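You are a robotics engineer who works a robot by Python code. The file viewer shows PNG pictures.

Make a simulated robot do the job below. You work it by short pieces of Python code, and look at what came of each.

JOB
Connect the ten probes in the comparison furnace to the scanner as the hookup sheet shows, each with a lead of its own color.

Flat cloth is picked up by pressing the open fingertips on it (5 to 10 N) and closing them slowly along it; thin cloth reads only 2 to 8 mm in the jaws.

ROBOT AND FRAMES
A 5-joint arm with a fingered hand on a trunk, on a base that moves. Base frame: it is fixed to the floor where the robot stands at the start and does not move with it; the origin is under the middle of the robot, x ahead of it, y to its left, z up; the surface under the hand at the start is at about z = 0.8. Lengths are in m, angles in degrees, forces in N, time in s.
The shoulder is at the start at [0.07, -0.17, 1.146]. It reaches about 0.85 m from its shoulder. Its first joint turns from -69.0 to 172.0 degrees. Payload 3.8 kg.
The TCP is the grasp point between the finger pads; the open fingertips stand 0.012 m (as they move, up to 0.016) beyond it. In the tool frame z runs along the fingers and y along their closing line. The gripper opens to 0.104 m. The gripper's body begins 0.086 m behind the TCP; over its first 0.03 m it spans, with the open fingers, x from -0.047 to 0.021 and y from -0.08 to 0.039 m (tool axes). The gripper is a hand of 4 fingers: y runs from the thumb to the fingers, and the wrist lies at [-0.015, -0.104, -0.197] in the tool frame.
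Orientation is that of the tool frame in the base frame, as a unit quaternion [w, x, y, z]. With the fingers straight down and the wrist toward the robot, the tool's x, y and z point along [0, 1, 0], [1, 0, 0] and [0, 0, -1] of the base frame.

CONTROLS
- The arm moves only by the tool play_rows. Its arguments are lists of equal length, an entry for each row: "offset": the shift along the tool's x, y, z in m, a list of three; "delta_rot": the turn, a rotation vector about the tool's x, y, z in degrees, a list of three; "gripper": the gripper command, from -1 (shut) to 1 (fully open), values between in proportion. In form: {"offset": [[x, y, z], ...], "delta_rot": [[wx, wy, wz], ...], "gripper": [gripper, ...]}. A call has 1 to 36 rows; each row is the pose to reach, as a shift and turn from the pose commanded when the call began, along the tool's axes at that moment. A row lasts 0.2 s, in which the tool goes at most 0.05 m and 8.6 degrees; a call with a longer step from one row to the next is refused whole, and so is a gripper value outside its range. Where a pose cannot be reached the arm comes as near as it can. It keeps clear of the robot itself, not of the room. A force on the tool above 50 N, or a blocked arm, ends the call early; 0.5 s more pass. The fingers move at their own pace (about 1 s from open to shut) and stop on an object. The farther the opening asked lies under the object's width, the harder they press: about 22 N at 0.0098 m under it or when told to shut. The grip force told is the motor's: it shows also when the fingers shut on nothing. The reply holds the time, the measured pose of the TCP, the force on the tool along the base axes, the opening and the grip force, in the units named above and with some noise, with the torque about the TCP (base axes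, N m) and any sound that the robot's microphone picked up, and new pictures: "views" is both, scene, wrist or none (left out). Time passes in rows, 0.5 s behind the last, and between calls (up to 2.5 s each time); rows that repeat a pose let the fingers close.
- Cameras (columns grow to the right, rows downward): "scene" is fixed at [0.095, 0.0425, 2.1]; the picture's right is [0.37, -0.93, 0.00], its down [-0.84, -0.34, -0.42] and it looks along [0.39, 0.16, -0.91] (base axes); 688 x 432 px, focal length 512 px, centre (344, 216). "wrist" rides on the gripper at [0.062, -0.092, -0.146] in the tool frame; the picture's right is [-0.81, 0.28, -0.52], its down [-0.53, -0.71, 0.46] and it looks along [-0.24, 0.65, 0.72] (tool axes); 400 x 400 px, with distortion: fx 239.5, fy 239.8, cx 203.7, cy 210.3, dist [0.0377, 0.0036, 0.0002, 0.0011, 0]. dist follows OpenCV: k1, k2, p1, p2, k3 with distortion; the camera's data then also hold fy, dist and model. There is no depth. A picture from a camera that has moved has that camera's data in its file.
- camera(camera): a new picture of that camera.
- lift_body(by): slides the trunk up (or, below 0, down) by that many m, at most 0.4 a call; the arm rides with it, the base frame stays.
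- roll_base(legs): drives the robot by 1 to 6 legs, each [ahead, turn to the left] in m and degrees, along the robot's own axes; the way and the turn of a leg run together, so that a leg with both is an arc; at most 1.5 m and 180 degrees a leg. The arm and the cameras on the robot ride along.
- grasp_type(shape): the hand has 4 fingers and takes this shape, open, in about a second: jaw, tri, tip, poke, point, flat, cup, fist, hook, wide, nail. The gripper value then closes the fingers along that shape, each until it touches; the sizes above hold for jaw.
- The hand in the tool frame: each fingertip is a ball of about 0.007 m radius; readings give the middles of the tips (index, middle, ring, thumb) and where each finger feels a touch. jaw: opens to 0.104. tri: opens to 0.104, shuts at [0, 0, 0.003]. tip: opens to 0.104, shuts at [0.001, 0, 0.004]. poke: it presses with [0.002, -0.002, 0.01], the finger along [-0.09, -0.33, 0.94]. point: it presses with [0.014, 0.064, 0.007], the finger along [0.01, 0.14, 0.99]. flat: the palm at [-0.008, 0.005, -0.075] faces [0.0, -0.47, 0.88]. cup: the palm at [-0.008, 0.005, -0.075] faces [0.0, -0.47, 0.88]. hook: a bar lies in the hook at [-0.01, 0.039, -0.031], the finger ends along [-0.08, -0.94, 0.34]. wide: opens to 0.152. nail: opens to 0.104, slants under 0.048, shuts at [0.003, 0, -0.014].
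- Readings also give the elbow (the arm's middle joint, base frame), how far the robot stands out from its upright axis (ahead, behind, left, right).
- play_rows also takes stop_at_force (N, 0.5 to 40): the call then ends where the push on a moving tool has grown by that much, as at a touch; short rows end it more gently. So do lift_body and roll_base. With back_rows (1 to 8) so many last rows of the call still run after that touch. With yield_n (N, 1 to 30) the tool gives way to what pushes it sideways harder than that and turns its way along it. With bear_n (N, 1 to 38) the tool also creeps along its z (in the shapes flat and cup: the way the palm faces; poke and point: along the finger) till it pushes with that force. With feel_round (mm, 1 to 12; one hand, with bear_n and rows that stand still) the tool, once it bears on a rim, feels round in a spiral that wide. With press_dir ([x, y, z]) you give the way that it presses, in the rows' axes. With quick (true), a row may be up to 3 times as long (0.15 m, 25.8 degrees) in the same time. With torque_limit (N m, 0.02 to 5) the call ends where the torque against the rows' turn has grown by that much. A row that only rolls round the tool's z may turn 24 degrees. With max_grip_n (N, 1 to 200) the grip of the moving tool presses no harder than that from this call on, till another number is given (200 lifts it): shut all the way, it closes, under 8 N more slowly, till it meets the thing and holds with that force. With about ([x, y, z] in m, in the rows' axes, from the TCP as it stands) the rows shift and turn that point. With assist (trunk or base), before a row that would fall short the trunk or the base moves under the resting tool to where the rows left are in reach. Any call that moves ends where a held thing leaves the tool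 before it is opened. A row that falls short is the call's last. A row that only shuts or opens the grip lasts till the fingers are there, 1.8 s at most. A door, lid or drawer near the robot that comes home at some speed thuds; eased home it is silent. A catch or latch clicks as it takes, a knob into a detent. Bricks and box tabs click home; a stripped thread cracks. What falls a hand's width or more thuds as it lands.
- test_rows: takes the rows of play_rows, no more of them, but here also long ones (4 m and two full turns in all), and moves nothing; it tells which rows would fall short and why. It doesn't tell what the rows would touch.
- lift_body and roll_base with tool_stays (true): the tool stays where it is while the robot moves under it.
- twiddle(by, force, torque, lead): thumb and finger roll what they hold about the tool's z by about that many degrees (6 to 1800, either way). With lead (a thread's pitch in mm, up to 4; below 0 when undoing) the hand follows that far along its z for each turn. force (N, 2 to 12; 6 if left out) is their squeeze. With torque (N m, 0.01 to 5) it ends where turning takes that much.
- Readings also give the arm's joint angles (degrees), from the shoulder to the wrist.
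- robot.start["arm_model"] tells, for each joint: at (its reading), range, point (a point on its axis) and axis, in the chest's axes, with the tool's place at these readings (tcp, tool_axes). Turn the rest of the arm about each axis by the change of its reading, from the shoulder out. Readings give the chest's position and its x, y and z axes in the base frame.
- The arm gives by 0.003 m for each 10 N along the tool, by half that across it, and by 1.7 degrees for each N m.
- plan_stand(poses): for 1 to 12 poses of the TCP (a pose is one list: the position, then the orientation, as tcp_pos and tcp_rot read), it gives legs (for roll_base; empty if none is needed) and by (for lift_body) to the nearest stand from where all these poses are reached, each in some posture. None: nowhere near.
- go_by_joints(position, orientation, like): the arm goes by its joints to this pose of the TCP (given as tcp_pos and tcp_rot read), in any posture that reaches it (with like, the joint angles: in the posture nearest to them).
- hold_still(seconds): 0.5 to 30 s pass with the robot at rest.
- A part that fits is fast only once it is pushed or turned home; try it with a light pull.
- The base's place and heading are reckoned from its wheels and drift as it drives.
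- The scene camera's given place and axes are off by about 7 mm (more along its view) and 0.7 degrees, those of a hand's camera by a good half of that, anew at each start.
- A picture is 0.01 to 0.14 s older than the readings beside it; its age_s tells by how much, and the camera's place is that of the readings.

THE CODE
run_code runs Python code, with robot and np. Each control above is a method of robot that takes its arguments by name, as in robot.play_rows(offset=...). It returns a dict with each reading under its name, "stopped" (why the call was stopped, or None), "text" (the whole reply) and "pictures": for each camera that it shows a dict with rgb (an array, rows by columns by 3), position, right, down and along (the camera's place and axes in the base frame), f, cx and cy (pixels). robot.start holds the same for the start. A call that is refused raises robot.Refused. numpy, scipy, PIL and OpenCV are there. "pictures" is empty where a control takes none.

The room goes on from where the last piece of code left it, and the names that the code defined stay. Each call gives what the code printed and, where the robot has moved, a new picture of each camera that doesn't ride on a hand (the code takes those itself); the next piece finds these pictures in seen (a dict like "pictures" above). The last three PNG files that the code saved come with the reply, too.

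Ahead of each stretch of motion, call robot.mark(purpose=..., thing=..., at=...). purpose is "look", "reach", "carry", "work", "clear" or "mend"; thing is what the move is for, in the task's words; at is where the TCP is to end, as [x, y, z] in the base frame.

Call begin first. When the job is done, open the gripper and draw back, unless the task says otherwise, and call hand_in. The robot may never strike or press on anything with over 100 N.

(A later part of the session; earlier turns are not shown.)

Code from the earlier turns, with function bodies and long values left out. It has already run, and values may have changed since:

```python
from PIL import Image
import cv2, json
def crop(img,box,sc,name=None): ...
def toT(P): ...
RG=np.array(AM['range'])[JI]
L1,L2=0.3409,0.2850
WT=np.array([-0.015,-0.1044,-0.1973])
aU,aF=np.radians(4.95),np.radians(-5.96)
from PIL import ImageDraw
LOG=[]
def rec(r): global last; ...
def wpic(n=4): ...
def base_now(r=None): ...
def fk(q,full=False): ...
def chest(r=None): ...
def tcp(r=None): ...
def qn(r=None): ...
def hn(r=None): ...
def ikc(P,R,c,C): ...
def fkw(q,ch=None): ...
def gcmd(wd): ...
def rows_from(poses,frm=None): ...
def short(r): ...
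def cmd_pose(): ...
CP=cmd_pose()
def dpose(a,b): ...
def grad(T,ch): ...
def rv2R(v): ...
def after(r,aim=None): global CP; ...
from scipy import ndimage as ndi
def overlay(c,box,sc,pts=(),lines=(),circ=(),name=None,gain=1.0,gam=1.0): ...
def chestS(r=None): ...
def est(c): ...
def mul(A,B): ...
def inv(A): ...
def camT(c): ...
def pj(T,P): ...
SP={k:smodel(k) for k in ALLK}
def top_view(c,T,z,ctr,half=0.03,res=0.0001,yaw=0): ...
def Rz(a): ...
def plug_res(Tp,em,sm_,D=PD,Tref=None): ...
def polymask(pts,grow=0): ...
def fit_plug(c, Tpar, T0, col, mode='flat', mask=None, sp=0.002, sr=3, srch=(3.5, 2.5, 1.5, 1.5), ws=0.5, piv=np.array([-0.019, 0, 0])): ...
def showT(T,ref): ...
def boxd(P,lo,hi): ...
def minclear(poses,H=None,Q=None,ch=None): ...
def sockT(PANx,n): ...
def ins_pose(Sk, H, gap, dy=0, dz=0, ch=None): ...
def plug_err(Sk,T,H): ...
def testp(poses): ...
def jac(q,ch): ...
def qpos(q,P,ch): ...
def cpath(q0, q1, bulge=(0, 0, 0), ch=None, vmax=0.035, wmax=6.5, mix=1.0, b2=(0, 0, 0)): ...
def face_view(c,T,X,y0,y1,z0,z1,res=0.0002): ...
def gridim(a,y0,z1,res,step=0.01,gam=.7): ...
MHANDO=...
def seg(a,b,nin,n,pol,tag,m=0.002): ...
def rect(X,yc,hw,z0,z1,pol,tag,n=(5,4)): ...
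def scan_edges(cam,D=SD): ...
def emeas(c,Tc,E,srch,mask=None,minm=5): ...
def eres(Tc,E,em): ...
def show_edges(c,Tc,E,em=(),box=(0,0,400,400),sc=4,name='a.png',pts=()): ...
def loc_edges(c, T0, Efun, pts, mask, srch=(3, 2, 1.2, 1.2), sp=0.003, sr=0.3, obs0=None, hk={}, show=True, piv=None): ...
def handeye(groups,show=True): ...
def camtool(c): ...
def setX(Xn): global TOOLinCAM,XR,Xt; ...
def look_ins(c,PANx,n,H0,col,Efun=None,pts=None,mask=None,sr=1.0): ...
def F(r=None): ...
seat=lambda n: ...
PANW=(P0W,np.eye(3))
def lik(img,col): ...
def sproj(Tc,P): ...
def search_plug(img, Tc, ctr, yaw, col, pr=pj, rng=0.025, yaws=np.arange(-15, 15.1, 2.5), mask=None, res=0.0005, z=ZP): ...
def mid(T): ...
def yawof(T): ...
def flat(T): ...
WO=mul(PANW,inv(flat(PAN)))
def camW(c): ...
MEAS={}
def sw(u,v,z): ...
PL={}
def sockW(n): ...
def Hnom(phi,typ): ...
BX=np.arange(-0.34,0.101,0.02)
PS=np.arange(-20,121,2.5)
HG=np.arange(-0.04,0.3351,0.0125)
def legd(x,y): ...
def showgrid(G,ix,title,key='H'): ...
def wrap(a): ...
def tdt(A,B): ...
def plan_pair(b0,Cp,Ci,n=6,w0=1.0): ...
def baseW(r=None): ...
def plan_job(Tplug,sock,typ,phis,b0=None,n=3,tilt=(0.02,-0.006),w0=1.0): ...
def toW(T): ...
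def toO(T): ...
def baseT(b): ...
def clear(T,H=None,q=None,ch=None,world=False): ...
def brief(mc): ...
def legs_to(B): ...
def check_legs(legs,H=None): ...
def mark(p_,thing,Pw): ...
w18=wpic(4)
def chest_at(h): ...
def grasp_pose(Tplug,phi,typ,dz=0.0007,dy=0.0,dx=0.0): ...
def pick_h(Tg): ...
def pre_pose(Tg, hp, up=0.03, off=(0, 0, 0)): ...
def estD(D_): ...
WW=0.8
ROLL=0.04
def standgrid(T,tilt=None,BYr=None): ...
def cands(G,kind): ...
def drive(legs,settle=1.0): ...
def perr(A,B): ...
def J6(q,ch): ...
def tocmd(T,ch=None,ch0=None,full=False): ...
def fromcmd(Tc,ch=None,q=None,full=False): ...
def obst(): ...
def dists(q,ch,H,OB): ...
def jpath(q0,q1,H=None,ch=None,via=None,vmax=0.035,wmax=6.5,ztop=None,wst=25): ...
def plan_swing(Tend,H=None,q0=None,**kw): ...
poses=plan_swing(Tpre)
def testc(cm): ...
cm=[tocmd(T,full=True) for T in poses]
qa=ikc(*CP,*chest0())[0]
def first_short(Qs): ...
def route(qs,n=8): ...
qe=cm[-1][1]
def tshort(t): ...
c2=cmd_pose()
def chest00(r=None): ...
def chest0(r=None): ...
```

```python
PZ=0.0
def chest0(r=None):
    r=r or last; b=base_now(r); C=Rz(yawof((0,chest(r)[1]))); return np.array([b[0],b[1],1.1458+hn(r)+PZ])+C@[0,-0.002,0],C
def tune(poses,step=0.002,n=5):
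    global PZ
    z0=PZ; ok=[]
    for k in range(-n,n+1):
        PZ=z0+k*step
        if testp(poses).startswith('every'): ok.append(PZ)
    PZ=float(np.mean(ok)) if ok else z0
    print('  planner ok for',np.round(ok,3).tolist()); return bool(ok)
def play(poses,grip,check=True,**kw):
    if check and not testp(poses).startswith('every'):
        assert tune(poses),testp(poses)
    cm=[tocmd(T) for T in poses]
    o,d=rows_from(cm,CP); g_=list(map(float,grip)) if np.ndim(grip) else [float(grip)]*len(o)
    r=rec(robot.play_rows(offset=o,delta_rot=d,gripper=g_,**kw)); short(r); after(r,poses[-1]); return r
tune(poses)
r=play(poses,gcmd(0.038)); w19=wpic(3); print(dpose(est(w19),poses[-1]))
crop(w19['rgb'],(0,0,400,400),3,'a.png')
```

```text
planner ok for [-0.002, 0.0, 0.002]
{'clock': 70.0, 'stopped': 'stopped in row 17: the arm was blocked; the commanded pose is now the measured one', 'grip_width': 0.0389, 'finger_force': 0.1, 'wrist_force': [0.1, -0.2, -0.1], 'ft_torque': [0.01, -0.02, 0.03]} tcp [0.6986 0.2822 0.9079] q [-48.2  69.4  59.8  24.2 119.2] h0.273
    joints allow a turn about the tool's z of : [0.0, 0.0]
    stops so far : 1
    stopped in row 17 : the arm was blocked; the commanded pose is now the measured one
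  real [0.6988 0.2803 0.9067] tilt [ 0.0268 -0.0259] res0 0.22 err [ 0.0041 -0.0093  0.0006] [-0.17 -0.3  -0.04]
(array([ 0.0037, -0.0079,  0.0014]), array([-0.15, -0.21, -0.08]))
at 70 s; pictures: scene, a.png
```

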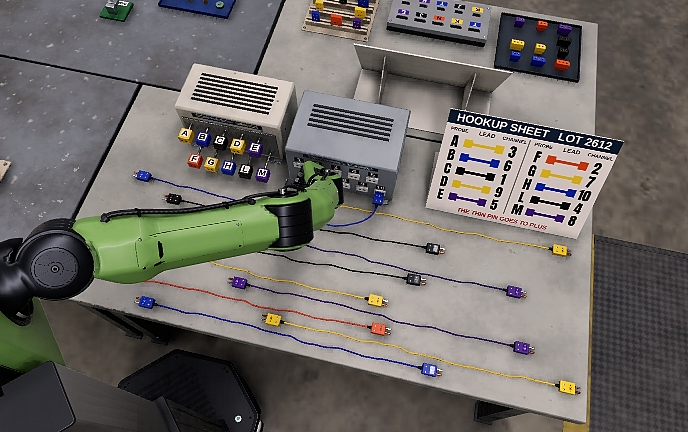

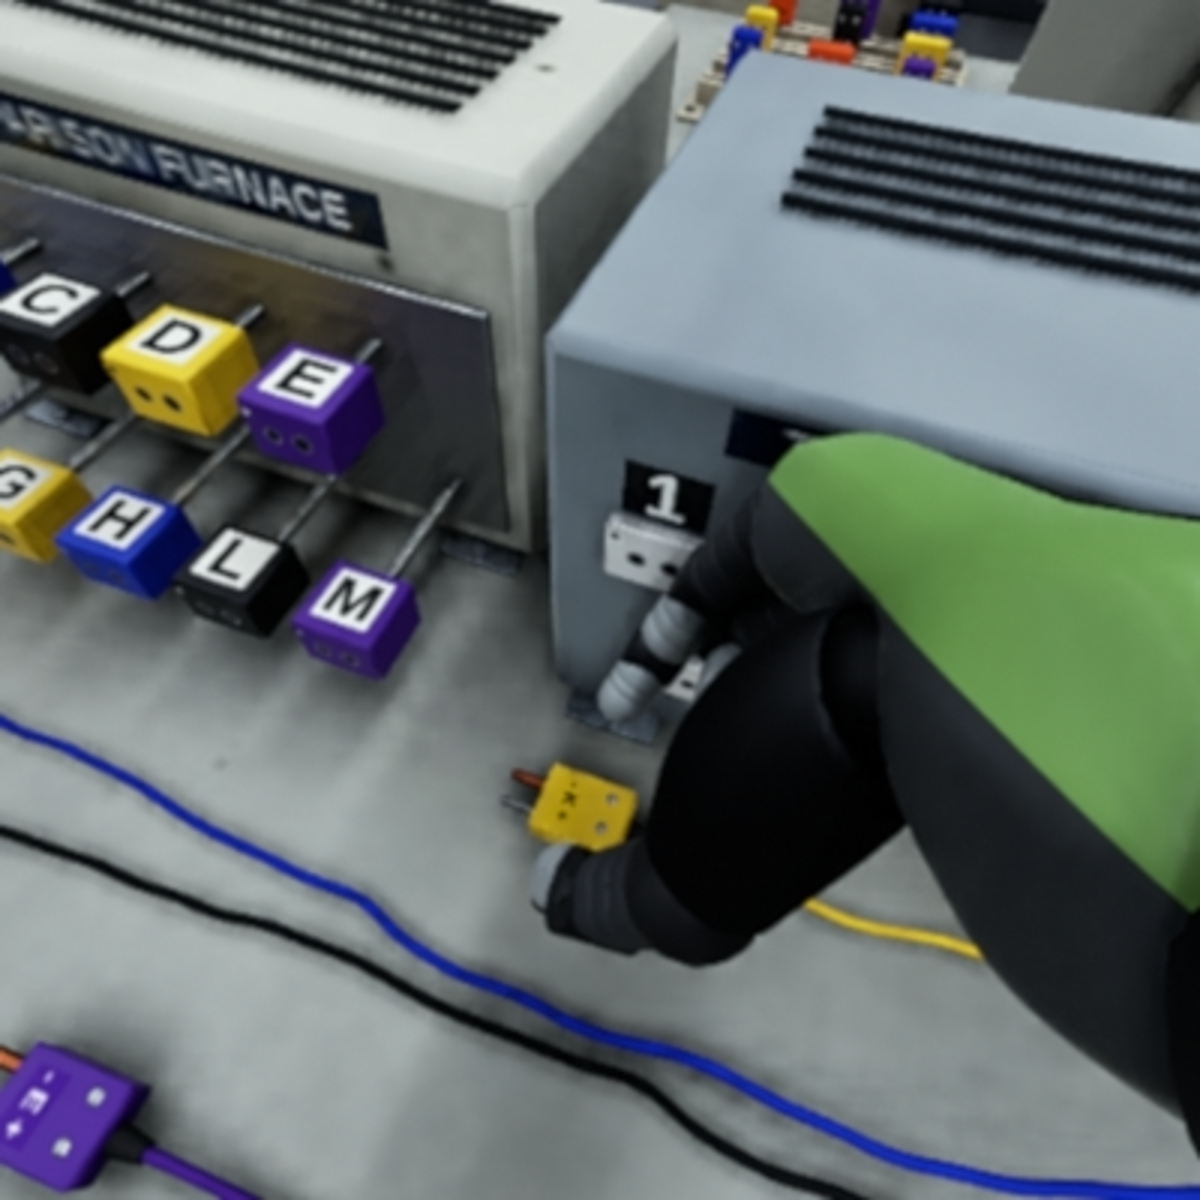

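```python
print([round(np.linalg.norm(tocmd(T)[0]-T[0])*1000) for T in poses], dpose(CP,est(w19)), dpose(fromcmd(CP),est(w19)))
def standgrid(T,roll=None,BYr=None):
    roll=ROLL if roll is None else roll
    P,R=T; BY=np.round(P[1]/.025)*.025+np.arange(-0.75,0.751,0.025) if BYr is None else BYr
    Hs=np.full((len(BX),len(BY),len(PS)),np.nan); Qs=np.full(Hs.shape+(5,),np.nan); Sl=Hs.copy(); Dx=Hs.copy(); Ms=Hs.copy(); Q0s=Qs.copy()
    b=np.stack(np.broadcast_arrays(BX[:,None],BY[None,:],0),-1)
    for k,ps in enumerate(PS):
        C0=Rz(ps); C=C0@rv2R([roll,0,0]); c=b[:,:,None,:]+(1.1495+HG)[:,None]*C[:,2]
        q,res=ikc(P,R,c,C)
        ok=(q>RG[:,0]+2).all(-1)&(q<RG[:,1]-2).all(-1)&(q[...,2]>28)&(q[...,1]<78)
        q1,q2=np.radians(q[...,0]),np.radians(q[...,1]); ez=c[...,2]+L1*(np.sin(aU)*np.sin(q1)-np.cos(aU)*np.cos(q1)*np.cos(q2)); ok&=ez>0.93
        cr=(res[...,:-1]*res[...,1:]<=0)&ok[...,:-1]&ok[...,1:]; has=cr.any(-1); j=cr.shape[-1]-1-cr[...,::-1].argmax(-1)
        I,J=np.nonzero(has); jj=j[I,J]; r0,r1=res[I,J,jj],res[I,J,jj+1]; u=r0/(r0-r1); h=HG[jj]+u*.0125
        qq=q[I,J,jj]*(1-u[:,None])+q[I,J,jj+1]*u[:,None]
        cc=b[I,J]+(1.1495+h)[:,None]*C[:,2]; c0=b[I,J]+(1.1458+h)[:,None]*C0[:,2]
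        gp=np.stack([(ikc(P+e*.0005,R,cc,C)[1]-ikc(P-e*.0005,R,cc,C)[1])/.001 for e in np.eye(3)],-1)
        gr=np.stack([(ikc(P,rv2R(e*.001)@R,cc,C)[1]-ikc(P,rv2R(-e*.001)@R,cc,C)[1])/.002 for e in np.eye(3)],-1)
        dth=-roll*C0[:,0]; dp=np.cross(dth,P-b[I,J])+[0,0,-.0037]
        lam=((gp*dp).sum(1)+gr@dth)/((gp*gp).sum(1)+(gr*gr).sum(1)/WW**2); off=lam[:,None]*gp+np.cross(lam[:,None]*gr/WW**2,R@WT)
        q0=ikc(P+off,R,c0,C0)[0]; good=(q0>RG[:,0]).all(-1)&(q0<RG[:,1]).all(-1)&(q0[:,2]>24)&(q0[:,1]<82)
        I,J=I[good],J[good]; Hs[I,J,k]=h[good]; Qs[I,J,k]=qq[good]; Q0s[I,J,k]=q0[good]; Sl[I,J,k]=((r1-r0)/.0125*.01)[good]; Dx[I,J,k]=gp[good,0]*.01; Ms[I,J,k]=(np.abs(lam)*np.linalg.norm(gp,axis=1))[good]
    return dict(BY=BY,H=Hs,Q=Qs,Q0=Q0s,Sl=Sl,Dx=Dx,M=Ms)
def showgrid(G,ix,title,key='H'):
    M=G[key][ix].T; lo,hi={'H':(-.05,.34),'M':(0,.05)}.get(key,(-3,3))
    g_=np.clip((np.nan_to_num(M)-lo)/(hi-lo)*255,0,255).astype(np.uint8); c=cv2.applyColorMap(g_,cv2.COLORMAP_JET)[...,::-1].copy(); c[np.isnan(M)]=255
    c[:,legd(BX[ix],G['BY'])<.345]//=2
    im=Image.fromarray(c[::-1]).resize((M.shape[1]*6,M.shape[0]*4),Image.NEAREST); d=ImageDraw.Draw(im)
    for y in np.arange(-1,1.6,.2):
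        X=(y-G['BY'][0]+.0125)/.025*6; d.line([X,0,X,im.height],fill=(150,150,150)); d.text((X+2,im.height-12),f'{y:.1f}',fill=0)
    for a in range(0,121,30):
        Y=(121.25-a)/2.5*4; d.line([0,Y,im.width,Y],fill=(150,150,150)); d.text((2,Y),str(a),fill=0)
    d.text((100,4),title+f' bx{BX[ix]:.2f} '+('%.3f-%.3f'%(np.nanmin(M),np.nanmax(M)) if np.isfinite(M).any() else ''),fill=(200,0,0)); d.rectangle([0,0,im.width-1,im.height-1],outline=0); return im
big=Image.new('RGB',(5*366,6*228))
for row,(nm,T,ph,ty) in enumerate((('y1L',PL['y1L'],30,1),('k2L',PL['k2L'],30,1),('G',sockW('G'),30,1),('k2R',PL['k2R'],38,2),('s8',sockW(8),38,2),('G2',sockW('G'),38,2))):
    G=standgrid(mul(T,inv(Hnom(ph,ty))),0.038)
    for col,ix in enumerate((21,19,17,15,11)): big.paste(showgrid(G,ix,nm,'M'),(col*366,row*228))
big.save('a.png')
```

```text
[14, 15, 17, 19, 21, 23, 25, 27, 28, 30, 31, 32, 34, 35, 36, 36, 37] (array([-0.027 ,  0.0082,  0.026 ]), array([-0.18, -0.34, -0.32])) (array([-0.0028,  0.0057, -0.0018]), array([-0.01,  0.16, -0.  ]))
at 70 s; pictures: a.png
```

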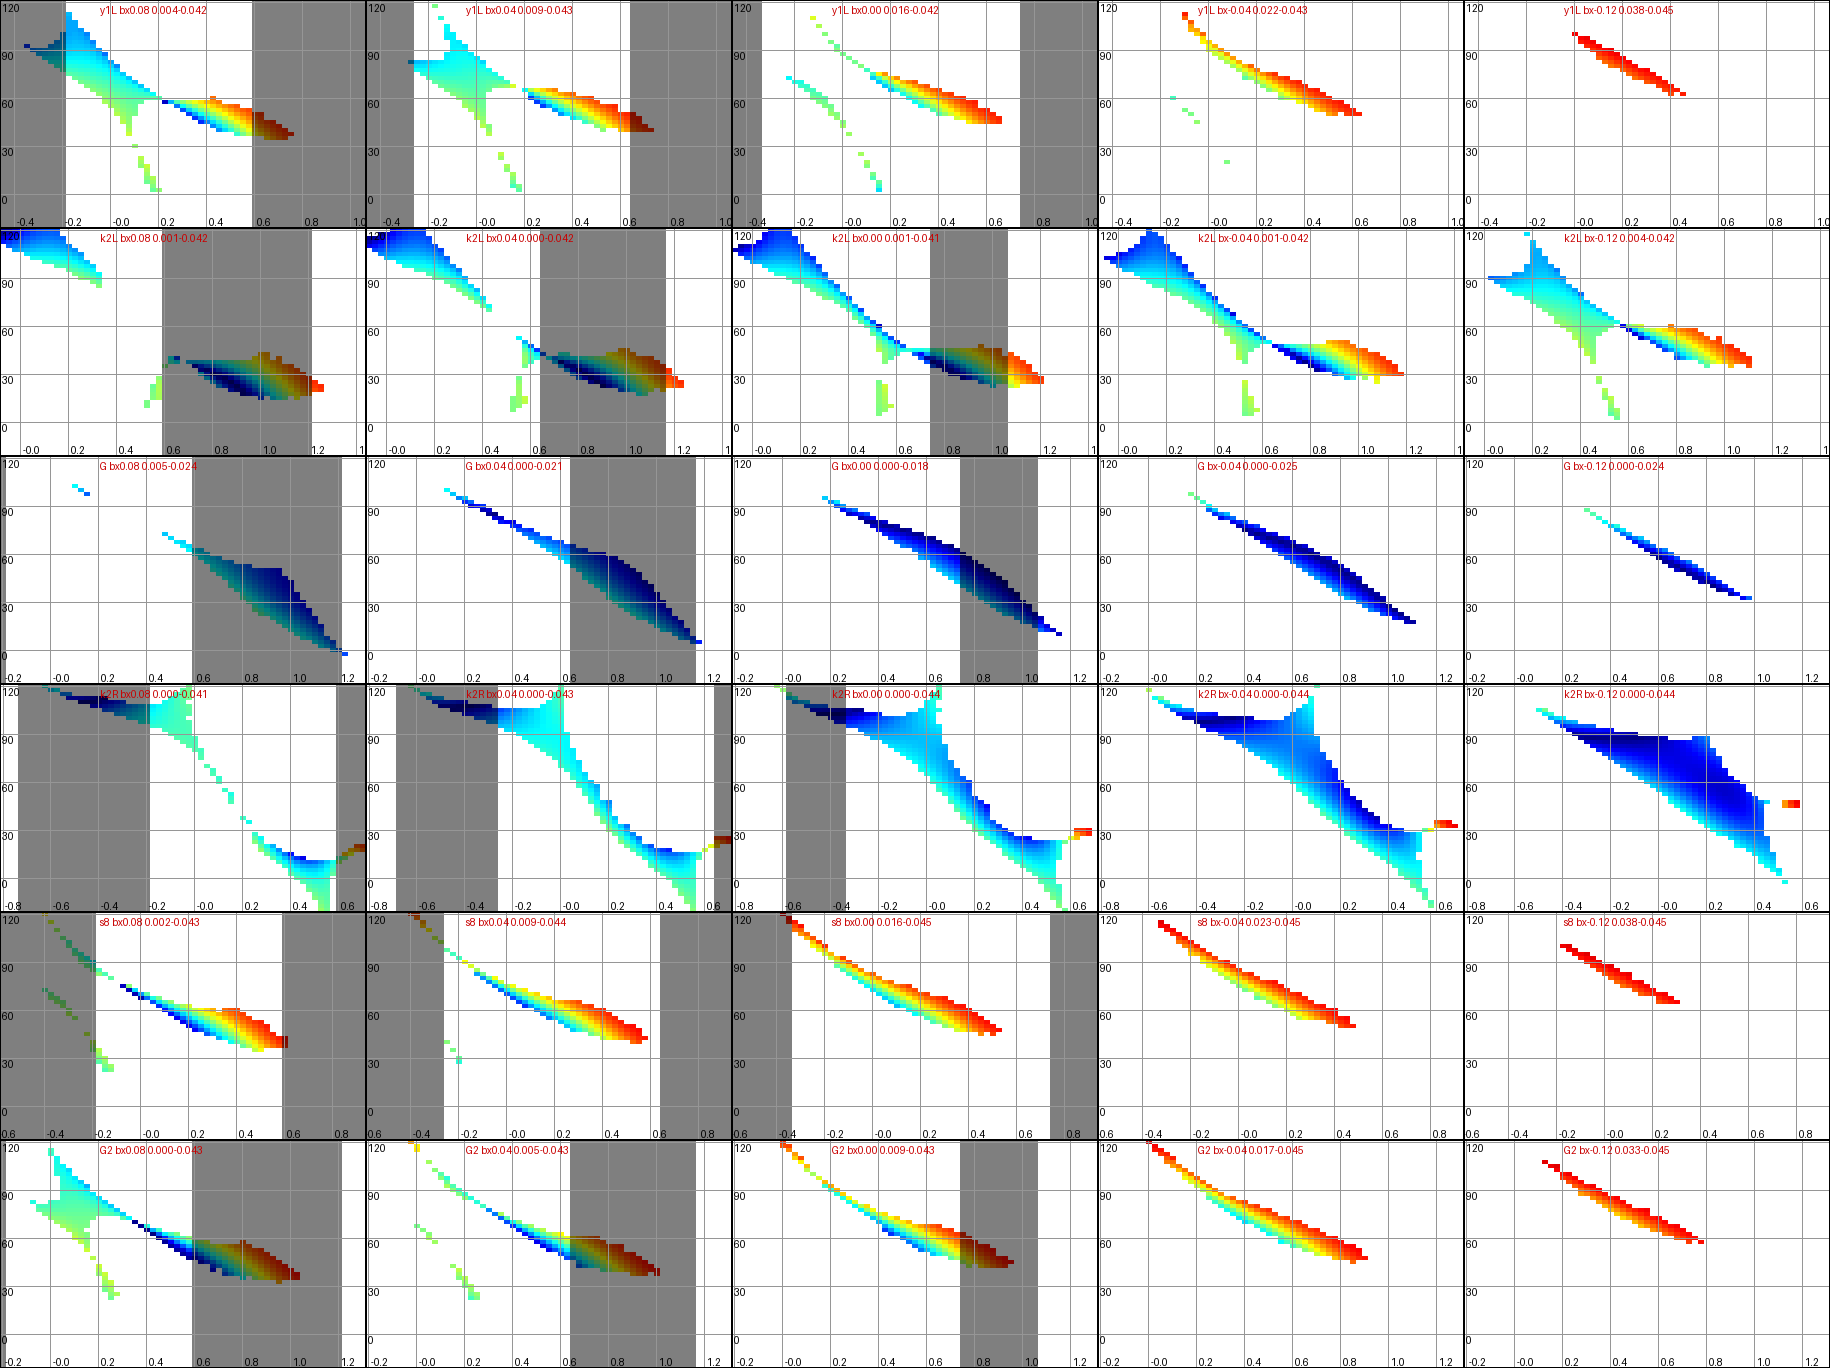

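```python
ROLL=0.038
def cands(G,kind):
    Hs=G['H']; st=np.zeros((3,3,3),bool); st[1,1,:]=st[1,:,1]=st[:,1,1]=True
    Hp=np.pad(Hs,((0,1),(0,0),(0,0)),mode='edge'); rob=ndi.binary_erosion(np.isfinite(Hp),st)[:-1]
    I,J,K=np.nonzero(rob); B=np.c_[BX[I],G['BY'][J],PS[K]]; h=Hs[I,J,K]; q=G['Q'][I,J,K]; q0=G['Q0'][I,J,K]; M=G['M'][I,J,K]
    dh=np.abs(Hs[I,J,K+1]-Hs[I,J,K-1])/5+np.abs(Hp[I+1,J,K]-Hp[I-1,J,K])/4
    mg=np.minimum(np.minimum(q,q0)-RG[:,0],RG[:,1]-np.maximum(q,q0)).min(1)
    cost=dh*700+np.clip(12-mg,0,None)*1.5+np.clip(48-q0[:,2],0,None)*1.0+np.clip(np.maximum(q,q0)[:,1]-63,0,None)*1.0+np.clip(-.15-B[:,0],0,None)*60+np.clip(M-.014,0,None)*1500+np.clip(M-.021,0,None)*6000
    if kind=='pick': cost+=np.clip(h-.21,0,None)*300+np.clip(.09-h,0,None)*200
    else: cost+=np.clip(h-.28,0,None)*500+np.clip(.17-h,0,None)*150+np.abs(G['Dx'][I,J,K])*8
    keep=(legd(B[:,0],B[:,1])>.35)&(B[:,0]<.085)&(M<.027)
    return dict(B=B[keep],h=h[keep],q=q[keep],c=cost[keep],Dx=G['Dx'][I,J,K][keep],Sl=G['Sl'][I,J,K][keep],M=M[keep])
def plan_pair(b0,Cp,Ci,n=6,w0=1.0):
    if not len(Cp['c']) or not len(Ci['c']): print('none',len(Cp['c']),len(Ci['c'])); return []
    tt,t1,d,t2=tdt(np.asarray(b0)[None],Cp['B']); c0=(tt*.25+np.abs(d)*25+8*(tt+np.abs(d)>1e-3))*w0+Cp['c']
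    ip=np.argsort(c0)[:2000]; ii=np.argsort(Ci['c'])[:1500]
    tt,t1,d,t2=tdt(Cp['B'][ip][:,None],Ci['B'][ii][None]); dh=Ci['h'][ii][None]-Cp['h'][ip][:,None]
    c=c0[ip][:,None]+Ci['c'][ii][None]+tt*.7+np.abs(d)*25+10*(tt+np.abs(d)>1e-3)+6*(np.abs(d)>1e-3)+np.clip(.06-dh,0,None)*200+np.clip(dh-.15,0,None)*100
    out=[]
    for f in np.argsort(c.ravel())[:n]:
        a,b=np.unravel_index(f,c.shape); i,j=ip[a],ii[b]; out.append((Cp['B'][i],Ci['B'][j]))
        print('%.0f'%c[a,b],'pick',Cp['B'][i].round(3).tolist(),'h%.2f M%.0f'%(Cp['h'][i],Cp['M'][i]*1e3),Cp['q'][i].round(0).astype(int),'| legs %.0f %.2f %.0f'%(t1[a,b],d[a,b],t2[a,b]),'| ins',Ci['B'][j].round(3).tolist(),'h%.2f M%.0f'%(Ci['h'][j],Ci['M'][j]*1e3),Ci['q'][j].round(0).astype(int),'Dx%.1f Sl%.1f'%(Ci['Dx'][j],Ci['Sl'][j]))
    return out
def plan_job(Tplug,sock,typ,phis,b0=None,n=3,w0=1.0):
    b0=baseW() if b0 is None else b0; print('from',b0); out={}
    for phi in phis:
        print('phi',phi); Hn=Hnom(phi,typ); Sg=sockW(sock)
        out[phi]=plan_pair(b0,cands(standgrid(mul(Tplug,inv(Hn))),'pick'),cands(standgrid(mul((Sg[0]-[.004,0,0],Sg[1]),inv(Hn))),'ins'),n,w0)
    return out
o_=plan_job(MEAS['y1L'],'G',1,(22,28,34))
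# where things are in this picture
T0=mul(inv(PANW),mul(WO,camT(w19))); T19=loc_edges(w19,T0,scan_edges,SP,MHANDO,sp=0.006,sr=0.6,srch=(5,3,1.5,1.2)); show_edges(w19,T19,w19['em'][0],w19['em'][1],box=(160,100,320,260),sc=7,pts=pj(T19,list(SP.values())))
```

```text
from [ 0.0546  0.584  45.1854]
phi 22
107 pick [0.08, 0.0, 90.0] h0.22 M16 [-33  55  84 -45 132] | legs 3 0.43 -18 | ins [0.06, 0.425, 75.0] h0.28 M9 [  3  34  67 -99 162] Dx0.1 Sl-1.1
108 pick [0.06, 0.45, 47.5] h0.18 M21 [-42  67  85 -12 115] | legs 0 0.00 25 | ins [0.06, 0.45, 72.5] h0.27 M12 [   1   35   72 -101  161] Dx0.2 Sl-1.1
108 pick [0.06, 0.425, 50.0] h0.20 M21 [-41  63  84 -14 113] | legs 0 0.00 25 | ins [0.06, 0.425, 75.0] h0.28 M9 [  3  34  67 -99 162] Dx0.1 Sl-1.1
phi 28
110 pick [0.08, -0.075, 92.5] h0.20 M15 [-26  54  81 -44 132] | legs 4 0.53 -22 | ins [0.02, 0.45, 75.0] h0.26 M6 [  0  38  67 -96 165] Dx0.0 Sl-1.3
110 pick [0.08, -0.1, 97.5] h0.21 M15 [-28  56  77 -42 138] | legs -0 0.63 -27 | ins [0.0, 0.525, 70.0] h0.27 M5 [ -3  40  66 -90 162] Dx-0.1 Sl-1.4
111 pick [0.08, -0.1, 97.5] h0.21 M15 [-28  56  77 -42 138] | legs -1 0.55 -21 | ins [0.02, 0.45, 75.0] h0.26 M6 [  0  38  67 -96 165] Dx0.0 Sl-1.3
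phi 34
119 pick [0.08, -0.15, 97.5] h0.17 M14 [-24  58  78 -42 140] | legs 1 0.66 -26 | ins [-0.02, 0.5, 72.5] h0.23 M3 [ -4  43  70 -93 167] Dx-0.1 Sl-1.5
120 pick [0.08, -0.15, 97.5] h0.17 M14 [-24  58  78 -42 140] | legs 1 0.68 -28 | ins [-0.02, 0.525, 70.0] h0.23 M5 [ -6  44  73 -94 166] Dx-0.1 Sl-1.5
120 pick [0.08, -0.15, 95.0] h0.17 M15 [-18  54  77 -42 133] | legs 4 0.66 -26 | ins [-0.02, 0.5, 72.5] h0.23 M3 [ -4  43  70 -93 167] Dx-0.1 Sl-1.5
{'ne': 14, 'holes': [], 'mad': 0.17, 'shift': array([-4.1,  0. ,  1.2]), 'rot': array([-0.12,  0.13,  0.17]), 'sd': array([1.51, 6.  , 1.02])}
at 70 s; pictures: a.png
```

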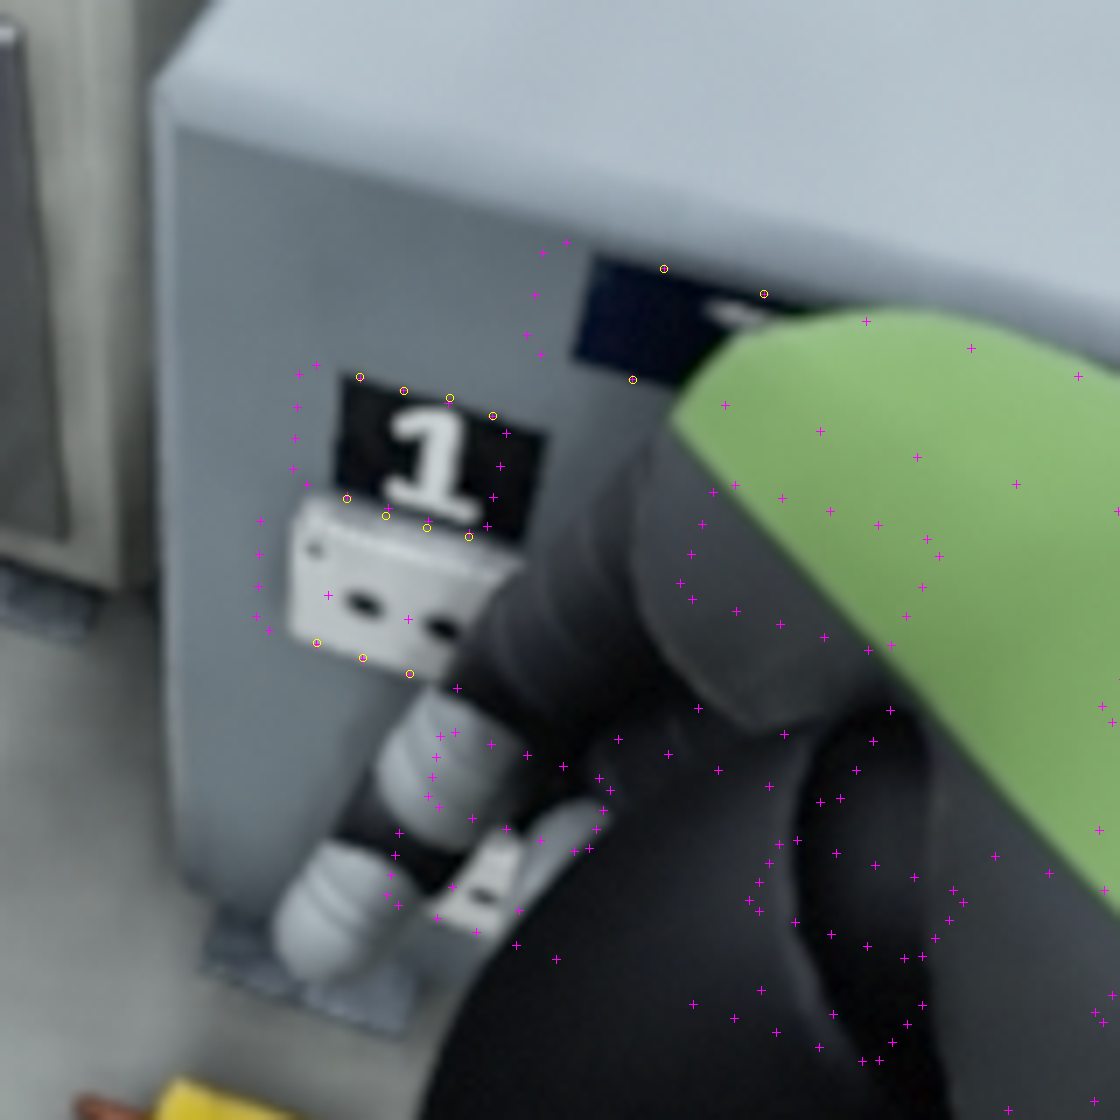

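```python
T19=loc_edges(w19,T0,scan_edges,SP,MHANDO,sp=0.006,sr=0.4,srch=(2,1.5,1.2),obs0={'1+':(211.4,185.7),'6+':(228.5,227.4)}); w19['Tpan']=T19
Tc19=mul(PANW,T19)
big=Image.new('RGB',(1800,1400))
big.paste(crop(top_view(w19,Tc19,0.917,(0.788,0.47),0.075,0.00017),(0,0,880,880),1),(0,0))
big.paste(crop(top_view(w19,Tc19,0.857,(0.748,0.46),0.075,0.00017),(0,0,880,880),1),(900,0))
big.paste(gridim(face_view(w19,Tc19,0.773,0.55,0.40,0.88,0.93,0.00017),0.55,0.93,0.00017),(0,900))
big.paste(gridim(face_view(w19,Tc19,0.733,0.53,0.38,0.82,0.87,0.00017),0.53,0.87,0.00017),(900,900))
big.save('a.png'); overlay(w19,(0,80,170,240),9,name='b.png',gam=.7); overlay(w18,(175,200,320,365),9,name='c.png',gam=.7)
```

```text
{'ne': 28, 'holes': ['1+'], 'mad': 0.12, 'shift': array([-4.2,  5. ,  1.3]), 'rot': array([-0.19,  0.26,  0.19]), 'sd': array([0.75, 0.49, 0.53])}
at 70 s; pictures: a.png, b.png, c.png
```

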